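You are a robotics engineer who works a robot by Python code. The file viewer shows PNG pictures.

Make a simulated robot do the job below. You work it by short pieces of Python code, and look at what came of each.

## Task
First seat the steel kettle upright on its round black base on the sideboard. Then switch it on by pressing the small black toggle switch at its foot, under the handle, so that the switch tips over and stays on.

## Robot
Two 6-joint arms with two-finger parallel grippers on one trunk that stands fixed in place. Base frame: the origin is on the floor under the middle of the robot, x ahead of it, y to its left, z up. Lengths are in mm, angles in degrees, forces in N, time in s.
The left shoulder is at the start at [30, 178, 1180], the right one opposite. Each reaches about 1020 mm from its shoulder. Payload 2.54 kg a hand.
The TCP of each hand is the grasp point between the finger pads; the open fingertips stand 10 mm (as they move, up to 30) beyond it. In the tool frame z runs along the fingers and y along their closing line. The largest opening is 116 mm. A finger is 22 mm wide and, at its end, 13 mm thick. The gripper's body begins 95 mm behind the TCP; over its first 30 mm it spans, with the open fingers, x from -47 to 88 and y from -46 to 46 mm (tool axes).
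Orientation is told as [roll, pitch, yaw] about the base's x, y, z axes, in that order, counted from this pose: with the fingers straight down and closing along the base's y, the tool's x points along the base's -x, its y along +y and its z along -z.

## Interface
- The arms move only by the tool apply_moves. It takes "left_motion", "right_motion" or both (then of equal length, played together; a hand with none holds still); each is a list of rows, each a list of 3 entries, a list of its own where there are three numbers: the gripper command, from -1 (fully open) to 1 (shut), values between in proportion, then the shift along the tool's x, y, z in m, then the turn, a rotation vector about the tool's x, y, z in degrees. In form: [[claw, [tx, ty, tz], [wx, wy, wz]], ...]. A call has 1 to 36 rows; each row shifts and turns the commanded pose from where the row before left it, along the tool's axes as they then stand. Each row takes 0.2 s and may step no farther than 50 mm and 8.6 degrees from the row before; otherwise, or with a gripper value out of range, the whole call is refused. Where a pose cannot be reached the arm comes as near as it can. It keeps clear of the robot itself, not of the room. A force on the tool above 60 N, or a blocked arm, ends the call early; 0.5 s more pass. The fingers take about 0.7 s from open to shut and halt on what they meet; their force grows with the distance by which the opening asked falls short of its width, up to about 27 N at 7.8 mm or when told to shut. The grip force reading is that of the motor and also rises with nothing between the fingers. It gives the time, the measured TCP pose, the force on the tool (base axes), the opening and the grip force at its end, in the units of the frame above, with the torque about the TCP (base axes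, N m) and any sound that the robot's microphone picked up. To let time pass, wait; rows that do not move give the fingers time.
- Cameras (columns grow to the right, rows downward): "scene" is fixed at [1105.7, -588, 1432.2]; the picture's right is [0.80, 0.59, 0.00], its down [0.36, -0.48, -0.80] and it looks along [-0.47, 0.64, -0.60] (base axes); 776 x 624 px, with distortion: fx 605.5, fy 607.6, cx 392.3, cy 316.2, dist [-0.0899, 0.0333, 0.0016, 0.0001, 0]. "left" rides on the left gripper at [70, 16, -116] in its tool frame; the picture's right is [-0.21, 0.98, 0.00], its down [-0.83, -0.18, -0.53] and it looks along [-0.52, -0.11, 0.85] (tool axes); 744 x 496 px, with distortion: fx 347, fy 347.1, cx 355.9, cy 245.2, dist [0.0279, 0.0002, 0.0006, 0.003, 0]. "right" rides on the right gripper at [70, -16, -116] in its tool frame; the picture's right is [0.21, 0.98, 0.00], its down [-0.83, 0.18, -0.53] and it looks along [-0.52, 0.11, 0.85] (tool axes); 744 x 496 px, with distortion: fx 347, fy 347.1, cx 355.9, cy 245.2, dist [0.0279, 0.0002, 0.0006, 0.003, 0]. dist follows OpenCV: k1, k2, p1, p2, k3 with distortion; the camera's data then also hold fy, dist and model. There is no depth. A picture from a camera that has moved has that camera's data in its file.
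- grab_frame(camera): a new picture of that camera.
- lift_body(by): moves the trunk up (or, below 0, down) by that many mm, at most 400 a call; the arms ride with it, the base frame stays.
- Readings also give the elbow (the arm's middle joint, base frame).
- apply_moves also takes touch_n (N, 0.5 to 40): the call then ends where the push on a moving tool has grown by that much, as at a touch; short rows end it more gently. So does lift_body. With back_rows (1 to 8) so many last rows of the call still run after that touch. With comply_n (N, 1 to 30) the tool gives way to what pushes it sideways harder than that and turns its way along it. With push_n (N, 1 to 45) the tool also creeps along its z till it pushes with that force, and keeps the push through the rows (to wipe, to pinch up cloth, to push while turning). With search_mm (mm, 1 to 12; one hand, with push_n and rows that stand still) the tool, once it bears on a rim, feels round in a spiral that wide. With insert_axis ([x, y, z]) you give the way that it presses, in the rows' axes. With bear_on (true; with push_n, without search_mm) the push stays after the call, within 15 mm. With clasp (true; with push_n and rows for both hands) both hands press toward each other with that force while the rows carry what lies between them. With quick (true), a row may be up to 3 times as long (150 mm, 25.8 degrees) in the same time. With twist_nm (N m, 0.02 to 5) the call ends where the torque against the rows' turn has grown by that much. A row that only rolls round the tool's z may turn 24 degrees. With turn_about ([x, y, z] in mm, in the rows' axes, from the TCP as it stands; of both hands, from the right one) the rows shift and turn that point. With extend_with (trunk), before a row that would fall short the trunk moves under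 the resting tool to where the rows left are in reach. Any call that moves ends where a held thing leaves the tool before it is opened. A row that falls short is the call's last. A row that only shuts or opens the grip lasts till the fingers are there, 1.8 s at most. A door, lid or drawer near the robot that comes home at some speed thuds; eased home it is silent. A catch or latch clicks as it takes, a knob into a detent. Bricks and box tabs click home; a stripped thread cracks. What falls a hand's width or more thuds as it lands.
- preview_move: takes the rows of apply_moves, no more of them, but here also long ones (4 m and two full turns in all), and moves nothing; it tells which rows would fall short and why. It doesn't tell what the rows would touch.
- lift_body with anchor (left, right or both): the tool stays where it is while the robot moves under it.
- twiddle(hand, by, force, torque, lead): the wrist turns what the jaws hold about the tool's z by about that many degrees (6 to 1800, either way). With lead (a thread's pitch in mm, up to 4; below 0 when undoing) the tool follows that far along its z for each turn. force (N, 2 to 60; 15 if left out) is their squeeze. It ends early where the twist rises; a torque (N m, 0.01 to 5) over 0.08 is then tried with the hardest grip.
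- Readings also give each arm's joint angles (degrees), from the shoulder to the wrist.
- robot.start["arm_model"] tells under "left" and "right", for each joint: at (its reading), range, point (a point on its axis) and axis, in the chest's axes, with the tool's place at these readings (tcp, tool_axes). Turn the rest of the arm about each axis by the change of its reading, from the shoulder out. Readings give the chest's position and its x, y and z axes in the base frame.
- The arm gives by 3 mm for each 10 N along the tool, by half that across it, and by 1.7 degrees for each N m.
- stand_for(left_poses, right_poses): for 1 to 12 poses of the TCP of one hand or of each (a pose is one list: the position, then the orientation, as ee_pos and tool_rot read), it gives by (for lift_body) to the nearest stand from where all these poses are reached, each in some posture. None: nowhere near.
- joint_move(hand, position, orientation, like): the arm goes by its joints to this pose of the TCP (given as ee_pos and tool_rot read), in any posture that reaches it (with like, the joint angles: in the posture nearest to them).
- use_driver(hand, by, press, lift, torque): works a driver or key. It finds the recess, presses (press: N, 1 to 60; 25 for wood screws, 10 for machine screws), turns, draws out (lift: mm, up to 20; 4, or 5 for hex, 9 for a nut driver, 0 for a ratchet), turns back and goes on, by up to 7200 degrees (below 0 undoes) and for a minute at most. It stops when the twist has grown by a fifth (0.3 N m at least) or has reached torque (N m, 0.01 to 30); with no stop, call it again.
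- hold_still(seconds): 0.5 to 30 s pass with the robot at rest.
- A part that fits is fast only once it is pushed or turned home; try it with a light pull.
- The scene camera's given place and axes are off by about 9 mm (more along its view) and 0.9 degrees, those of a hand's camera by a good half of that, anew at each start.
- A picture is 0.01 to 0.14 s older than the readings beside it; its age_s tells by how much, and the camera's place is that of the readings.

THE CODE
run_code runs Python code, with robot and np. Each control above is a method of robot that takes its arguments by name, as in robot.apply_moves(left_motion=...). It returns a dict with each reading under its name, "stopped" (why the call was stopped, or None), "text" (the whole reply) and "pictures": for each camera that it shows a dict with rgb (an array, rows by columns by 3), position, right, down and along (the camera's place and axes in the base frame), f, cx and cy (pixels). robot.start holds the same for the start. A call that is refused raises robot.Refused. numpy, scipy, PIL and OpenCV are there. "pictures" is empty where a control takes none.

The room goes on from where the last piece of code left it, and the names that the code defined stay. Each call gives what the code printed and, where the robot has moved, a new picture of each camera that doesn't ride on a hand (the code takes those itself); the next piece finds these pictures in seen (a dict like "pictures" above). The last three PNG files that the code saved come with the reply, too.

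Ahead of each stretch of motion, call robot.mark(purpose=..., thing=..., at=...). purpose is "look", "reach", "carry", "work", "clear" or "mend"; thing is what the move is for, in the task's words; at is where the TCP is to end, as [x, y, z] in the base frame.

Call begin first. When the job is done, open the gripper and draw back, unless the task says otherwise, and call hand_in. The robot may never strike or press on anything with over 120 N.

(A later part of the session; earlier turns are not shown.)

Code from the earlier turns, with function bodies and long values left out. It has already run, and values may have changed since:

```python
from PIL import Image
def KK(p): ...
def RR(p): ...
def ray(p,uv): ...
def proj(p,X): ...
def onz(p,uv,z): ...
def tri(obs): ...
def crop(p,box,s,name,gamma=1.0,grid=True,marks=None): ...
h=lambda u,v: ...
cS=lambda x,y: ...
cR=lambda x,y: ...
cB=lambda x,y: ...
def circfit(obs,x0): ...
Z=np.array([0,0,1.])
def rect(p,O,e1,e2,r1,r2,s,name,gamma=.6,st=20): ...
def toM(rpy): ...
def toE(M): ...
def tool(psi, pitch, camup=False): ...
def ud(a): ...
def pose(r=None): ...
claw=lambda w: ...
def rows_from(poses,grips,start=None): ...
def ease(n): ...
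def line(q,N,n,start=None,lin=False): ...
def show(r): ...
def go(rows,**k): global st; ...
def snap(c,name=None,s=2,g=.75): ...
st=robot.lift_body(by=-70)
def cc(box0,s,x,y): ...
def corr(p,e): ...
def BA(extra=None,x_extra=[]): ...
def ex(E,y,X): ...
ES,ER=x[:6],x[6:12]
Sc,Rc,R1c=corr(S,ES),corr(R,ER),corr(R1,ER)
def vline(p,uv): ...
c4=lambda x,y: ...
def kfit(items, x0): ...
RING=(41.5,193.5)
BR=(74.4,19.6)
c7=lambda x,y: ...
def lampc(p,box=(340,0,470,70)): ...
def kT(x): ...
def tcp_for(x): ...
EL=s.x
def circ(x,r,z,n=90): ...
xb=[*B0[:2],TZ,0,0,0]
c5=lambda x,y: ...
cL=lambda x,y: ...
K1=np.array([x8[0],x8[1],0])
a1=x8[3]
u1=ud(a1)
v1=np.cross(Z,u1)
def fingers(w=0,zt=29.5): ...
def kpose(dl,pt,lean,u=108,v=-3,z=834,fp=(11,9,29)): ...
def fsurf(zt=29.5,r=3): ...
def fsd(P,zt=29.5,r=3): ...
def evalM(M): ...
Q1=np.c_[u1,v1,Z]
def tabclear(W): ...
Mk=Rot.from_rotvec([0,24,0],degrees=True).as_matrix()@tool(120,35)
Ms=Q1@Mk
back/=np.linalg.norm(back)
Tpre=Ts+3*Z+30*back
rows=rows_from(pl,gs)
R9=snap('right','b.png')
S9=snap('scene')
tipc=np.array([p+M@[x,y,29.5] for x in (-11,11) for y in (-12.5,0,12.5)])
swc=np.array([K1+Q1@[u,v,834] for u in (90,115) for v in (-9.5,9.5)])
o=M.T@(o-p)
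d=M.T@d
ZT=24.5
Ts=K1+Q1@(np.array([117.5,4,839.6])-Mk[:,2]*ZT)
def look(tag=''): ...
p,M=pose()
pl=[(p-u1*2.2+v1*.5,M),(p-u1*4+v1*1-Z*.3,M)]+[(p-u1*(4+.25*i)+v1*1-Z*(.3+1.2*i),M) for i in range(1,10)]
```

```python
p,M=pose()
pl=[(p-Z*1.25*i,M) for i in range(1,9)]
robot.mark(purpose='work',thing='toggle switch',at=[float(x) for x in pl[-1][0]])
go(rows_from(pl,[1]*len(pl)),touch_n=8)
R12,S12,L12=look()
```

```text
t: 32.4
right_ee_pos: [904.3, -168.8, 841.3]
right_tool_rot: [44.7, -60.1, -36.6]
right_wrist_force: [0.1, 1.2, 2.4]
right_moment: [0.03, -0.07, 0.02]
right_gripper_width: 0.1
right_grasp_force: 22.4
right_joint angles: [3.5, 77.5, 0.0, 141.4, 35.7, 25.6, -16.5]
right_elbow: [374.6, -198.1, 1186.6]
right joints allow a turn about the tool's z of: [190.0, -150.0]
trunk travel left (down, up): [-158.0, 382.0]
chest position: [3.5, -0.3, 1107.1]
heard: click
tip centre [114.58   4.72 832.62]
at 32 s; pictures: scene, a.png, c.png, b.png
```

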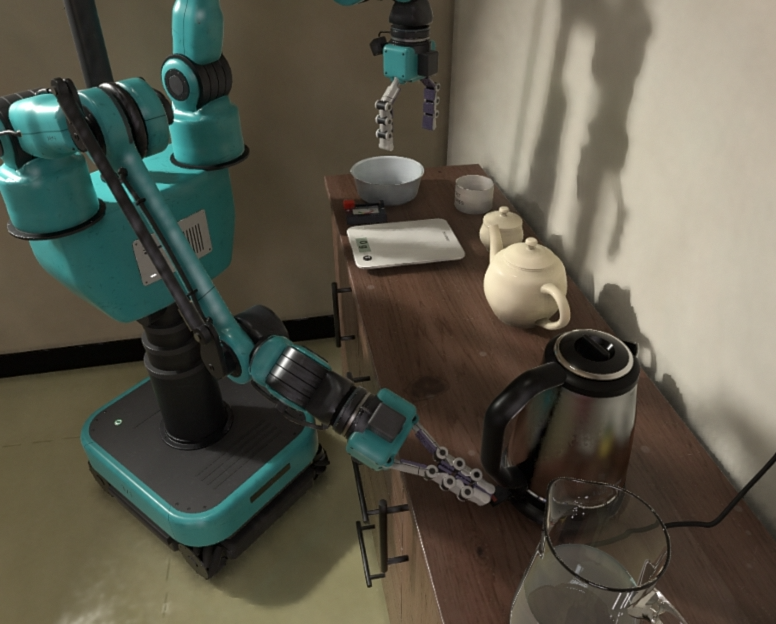

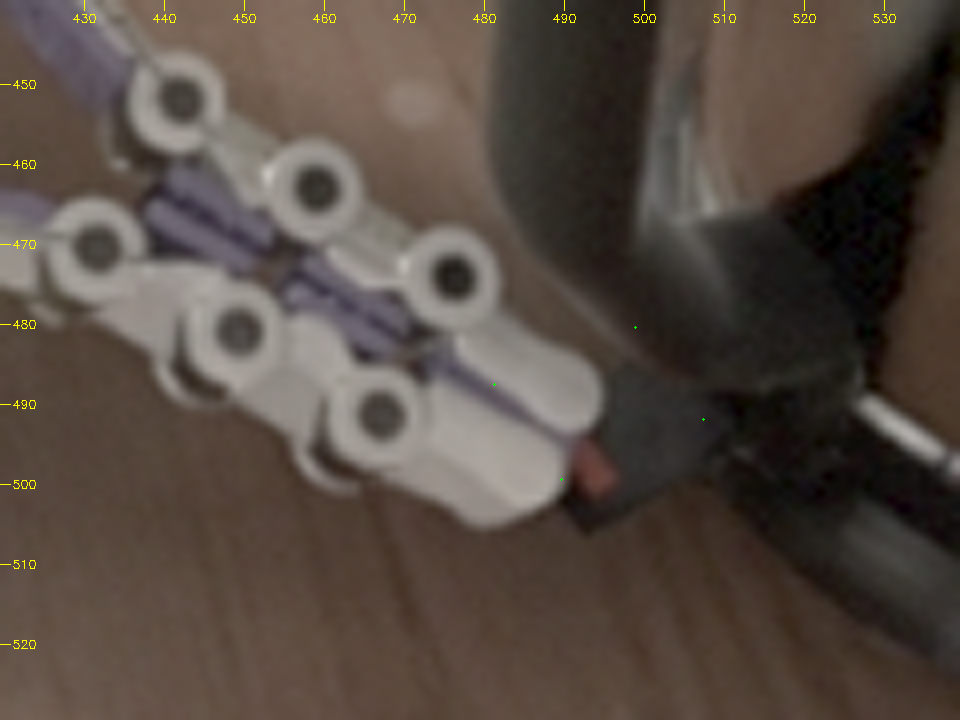

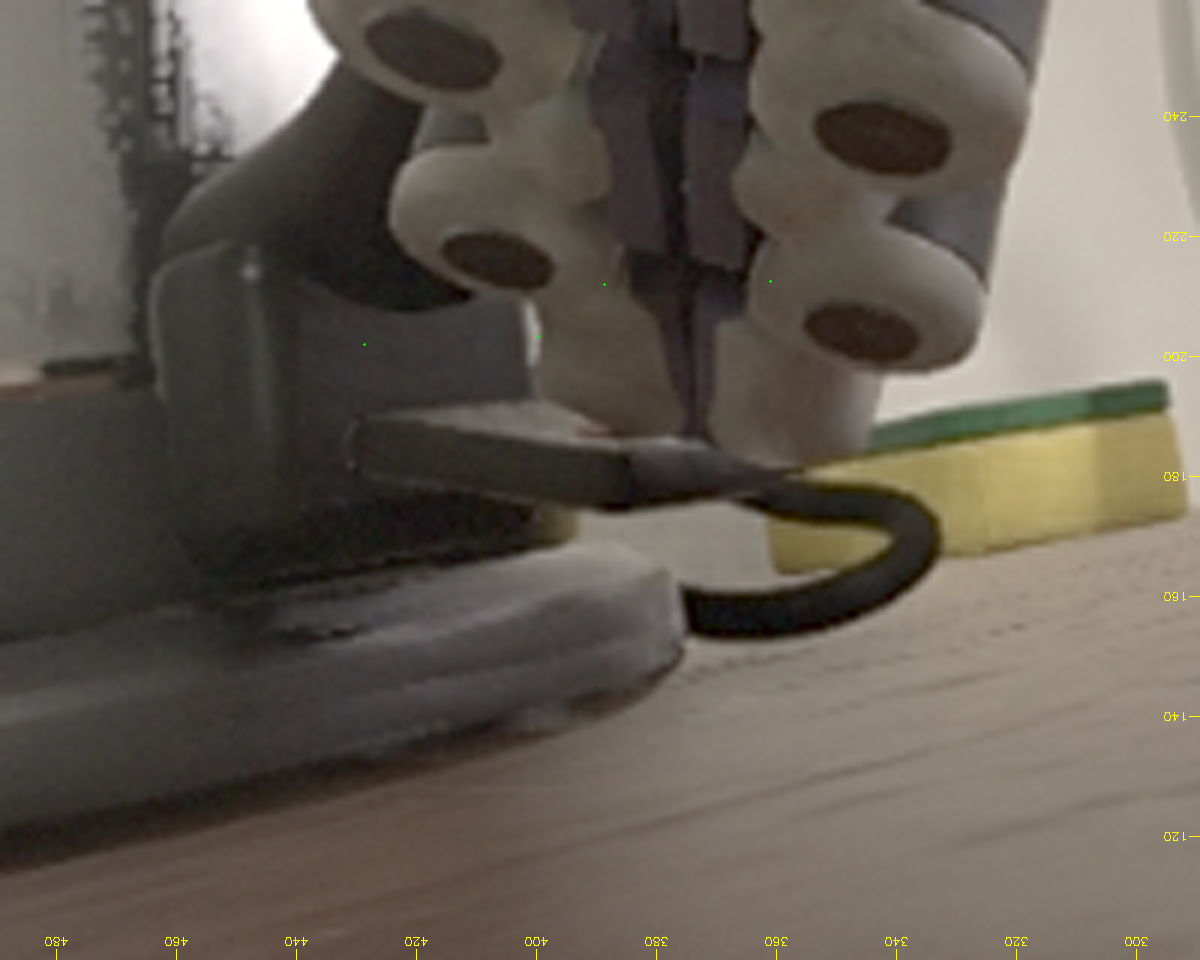

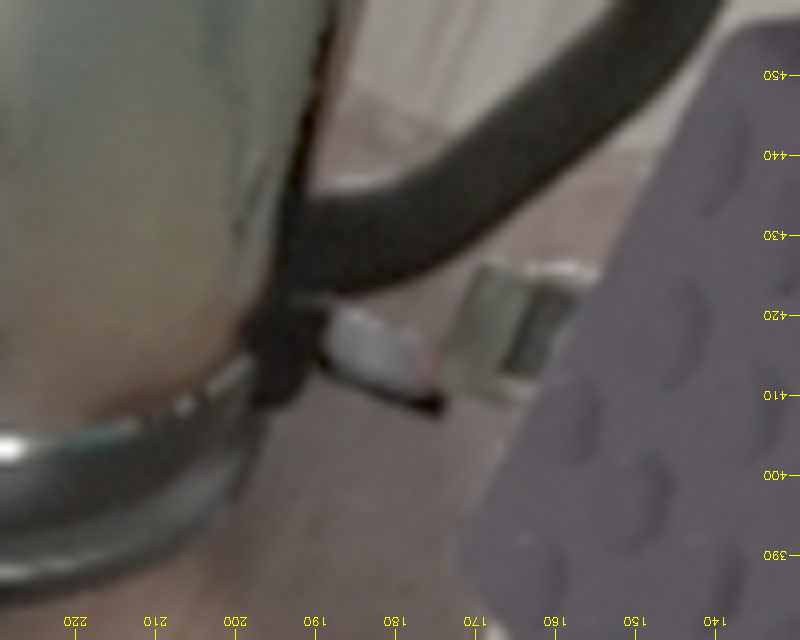

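```python
p,M=pose()
pl=[(p+Z*3+back*.5,M),(p+Z*6+back*4,M),(p+Z*9+back*13,M),(p+Z*11+back*25,M),(p+Z*12+back*33,M)]
robot.mark(purpose='clear',thing='toggle switch',at=[float(x) for x in pl[-1][0]])
go(rows_from(pl,[1]*len(pl)))
R13,S13,L13=look()
```

```text
t: 33.8
right_ee_pos: [873.2, -175.5, 857.8]
right_tool_rot: [44.8, -60.0, -36.7]
right_wrist_force: [-0.8, 0.0, 0.4]
right_moment: [0.02, -0.03, 0.0]
right_gripper_width: 0.1
right_grasp_force: 22.3
right_joint angles: [4.2, 72.0, 0.0, 146.2, 37.0, 26.1, -17.9]
right_elbow: [364.6, -201.4, 1217.3]
right joints allow a turn about the tool's z of: [190.0, -150.0]
trunk travel left (down, up): [-158.0, 382.0]
chest position: [3.5, -0.6, 1107.1]
tip centre [135.34 -19.39 849.11]
at 34 s; pictures: scene, a.png, c.png, b.png
```

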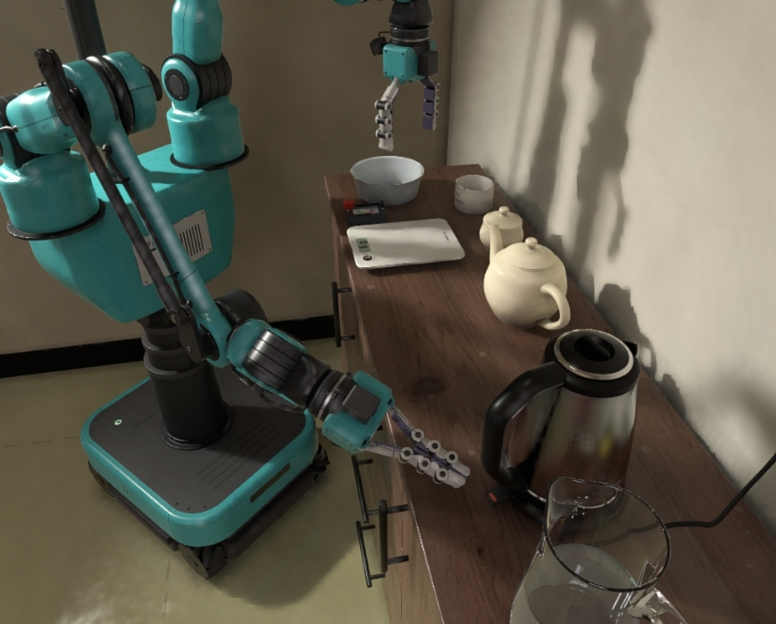

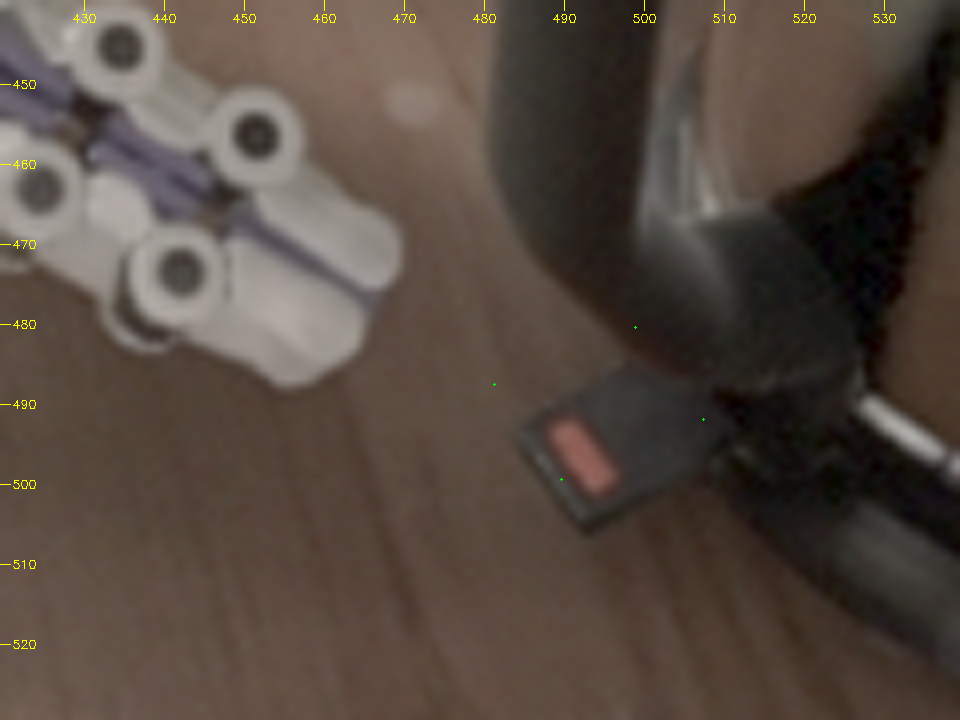

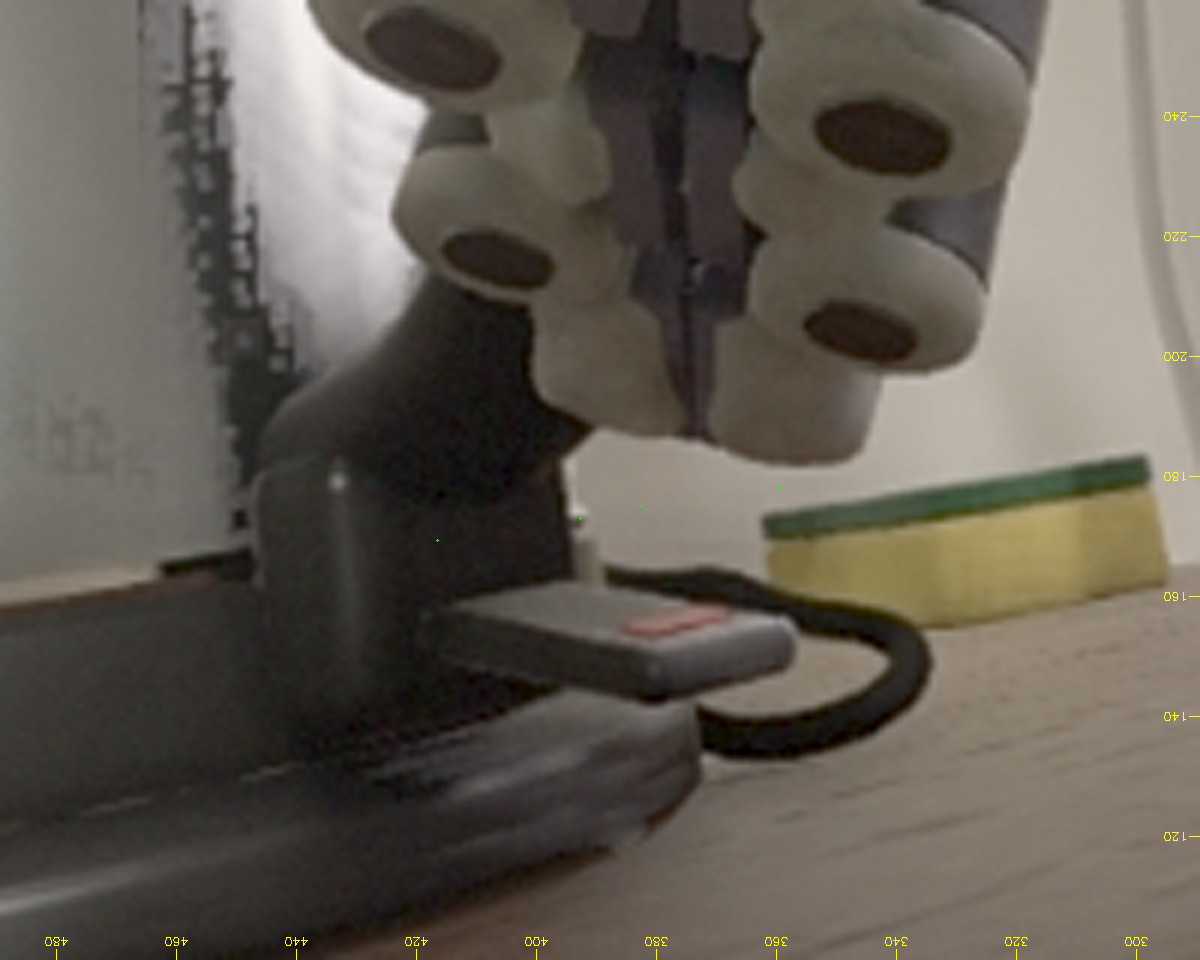

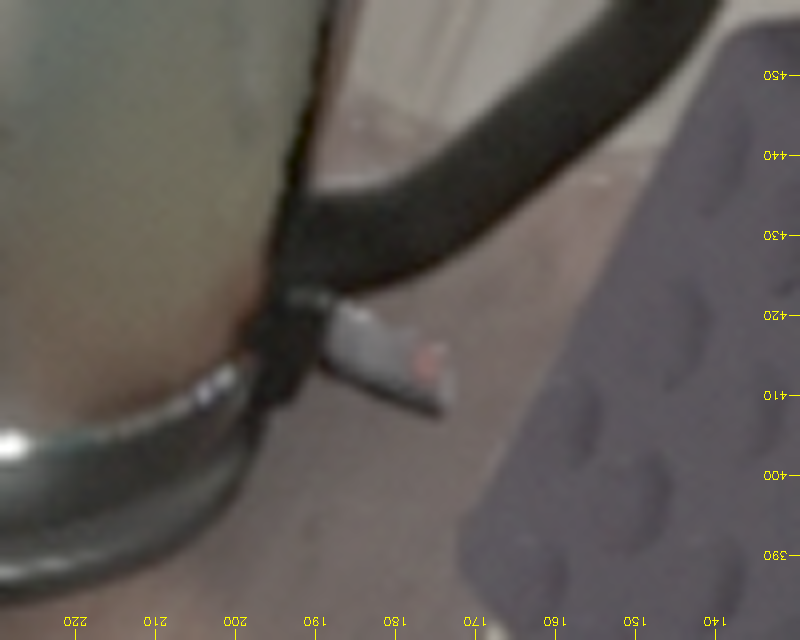

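```python
crop(R13,(340,50,680,200),4,'a.png',.55,False); Image.open('a.png').rotate(180).save('a.png')
xs=np.array([979.0,-62.8,818,a1,0,0]); C=np.r_[circ(xs,*RING),circ(xs,*BR),circ(xs,72,0),circ(xb,79,2)]
crop(S13,(470,300,670,550),5,'b.png',.6,marks=proj(Sc,C))
crop(L13,(140,330,340,496),5,'c.png',.6,marks=proj(corr(L13,EL),C))
```

```text
at 34 s; pictures: a.png, b.png, c.png
```

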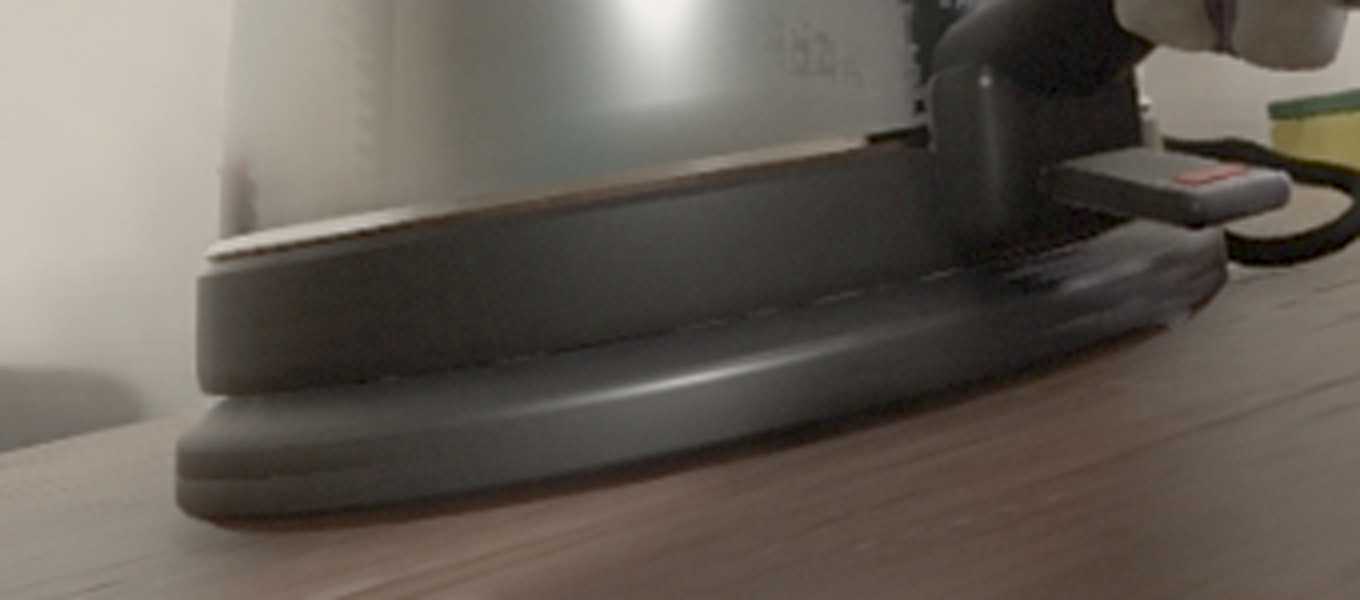

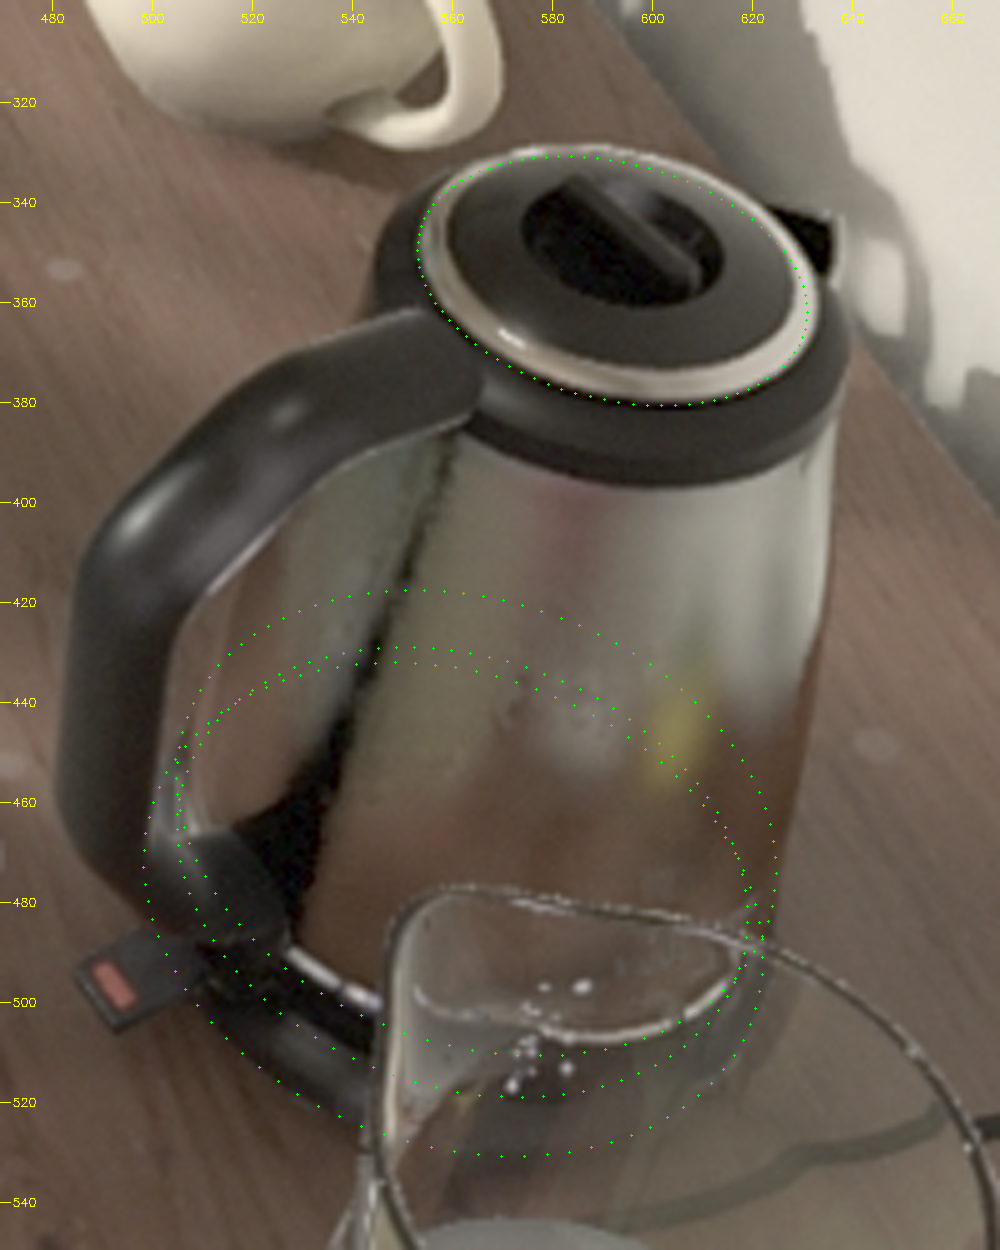

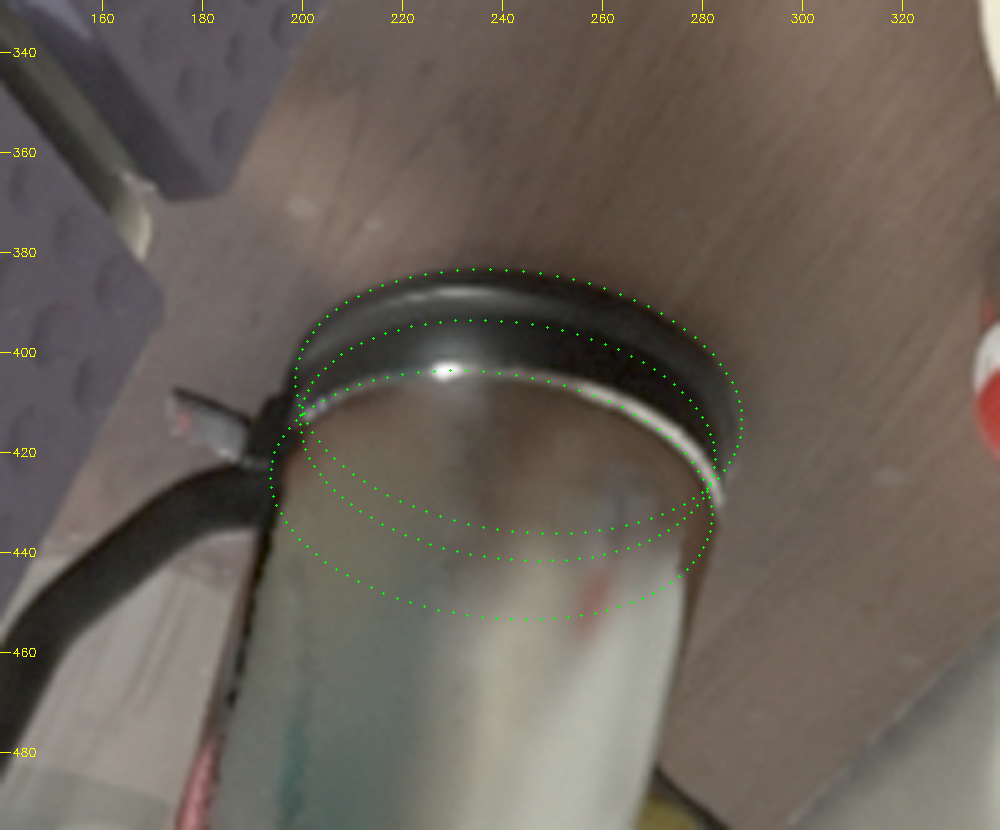

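```python
p,M=pose(); q=p+np.array([-170,-30,130.])
pl=line(q,tool(5,40),9)
rows=rows_from(pl,[1,1,1,.5,0,-.5,-1,-1,-1])
t=robot.preview_move(right_motion=rows)['text'];print(t)
robot.mark(purpose='clear',thing='toggle switch',at=[float(x) for x in q])
if t.startswith('every'): go(rows)
S14=snap('scene'); crop(S14,(420,440,540,530),8,'a.png',.6,marks=proj(Sc,swc))
print([lampc(s,(478,480,505,508))[0] for s in (S9,S13,S14)])
L14=snap('left'); crop(L14,(130,360,310,496),6,'b.png',.6,False); Image.open('b.png').rotate(180).save('b.png')
```

```text
every row is in reach
t: 36.1
right_ee_pos: [702.6, -205.9, 989.3]
right_tool_rot: [0.0, -49.7, 4.8]
right_wrist_force: [-0.3, 0.1, 0.7]
right_moment: [0.03, 0.01, 0.02]
right_gripper_width: 115.5
right_grasp_force: 0.1
right_joint angles: [5.1, 32.1, 0.0, 142.7, 11.6, 41.2, -15.2]
right_elbow: [218.2, -195.6, 1406.8]
right joints allow a turn about the tool's z of: [180.0, -150.0]
trunk travel left (down, up): [-158.0, 382.0]
chest position: [3.2, -0.1, 1107.8]
[array([489.78, 491.91]), array([492.32, 496.48]), array([492.33, 496.21])]
at 36 s; pictures: scene, a.png, b.png
```

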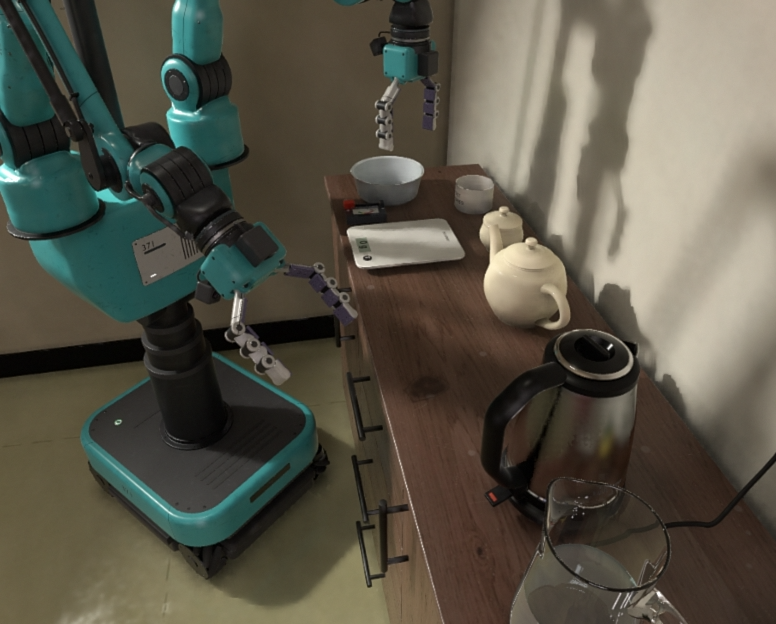

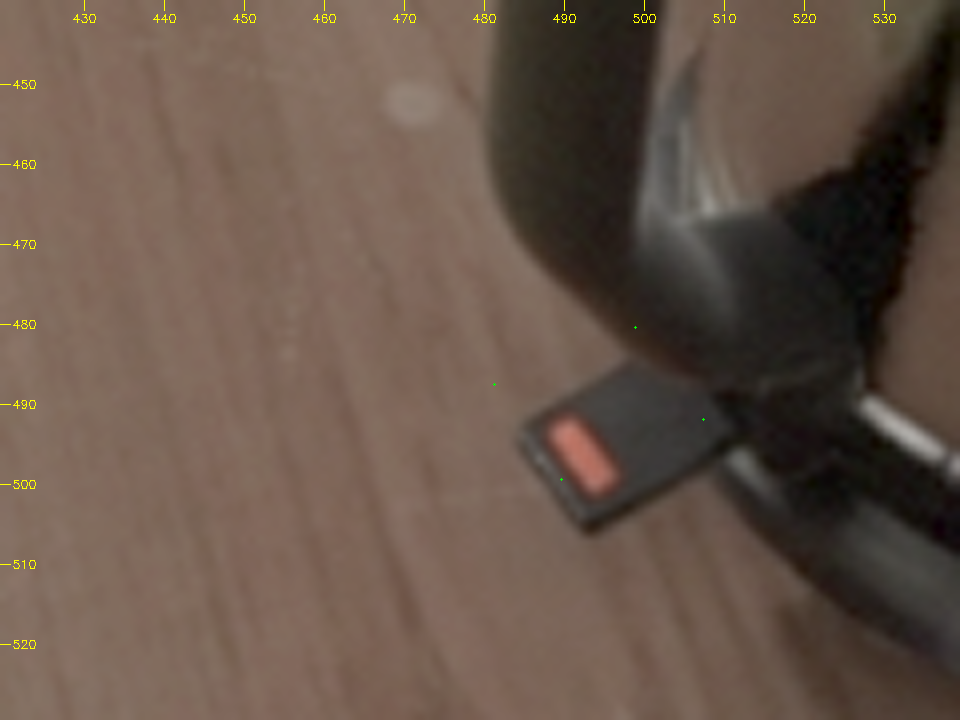

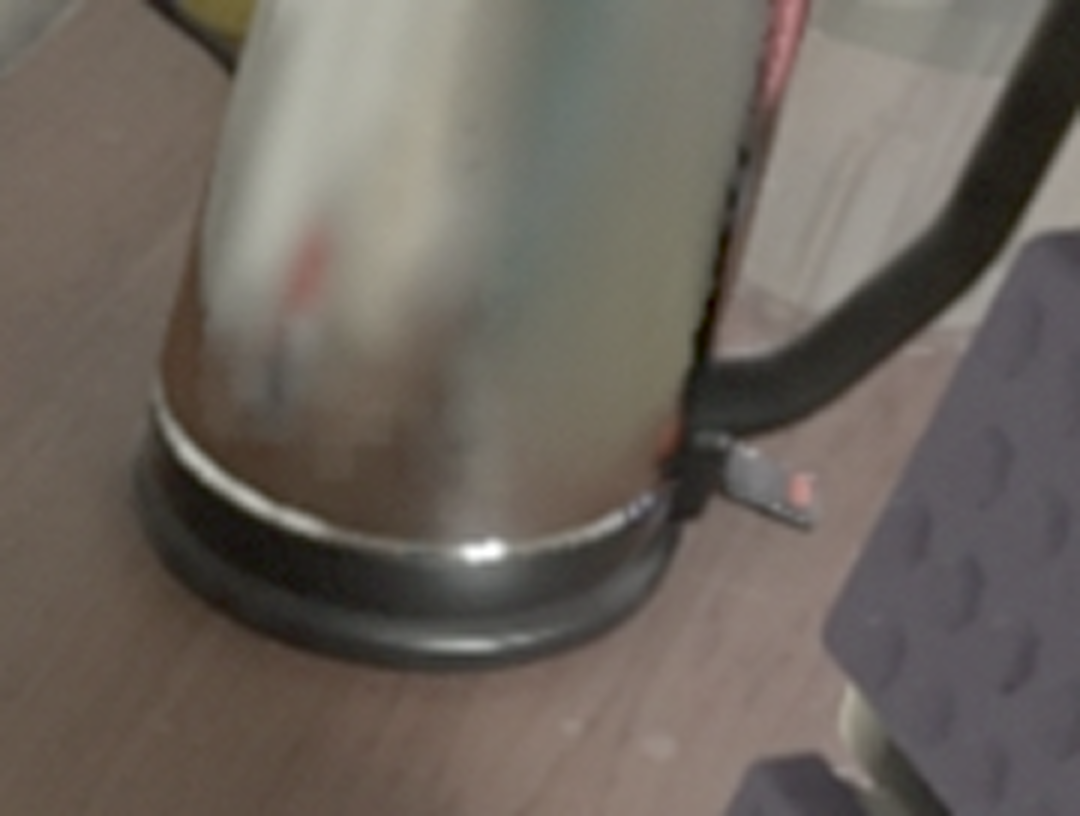

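Request:
hand_in()

```text
Handed in.
```

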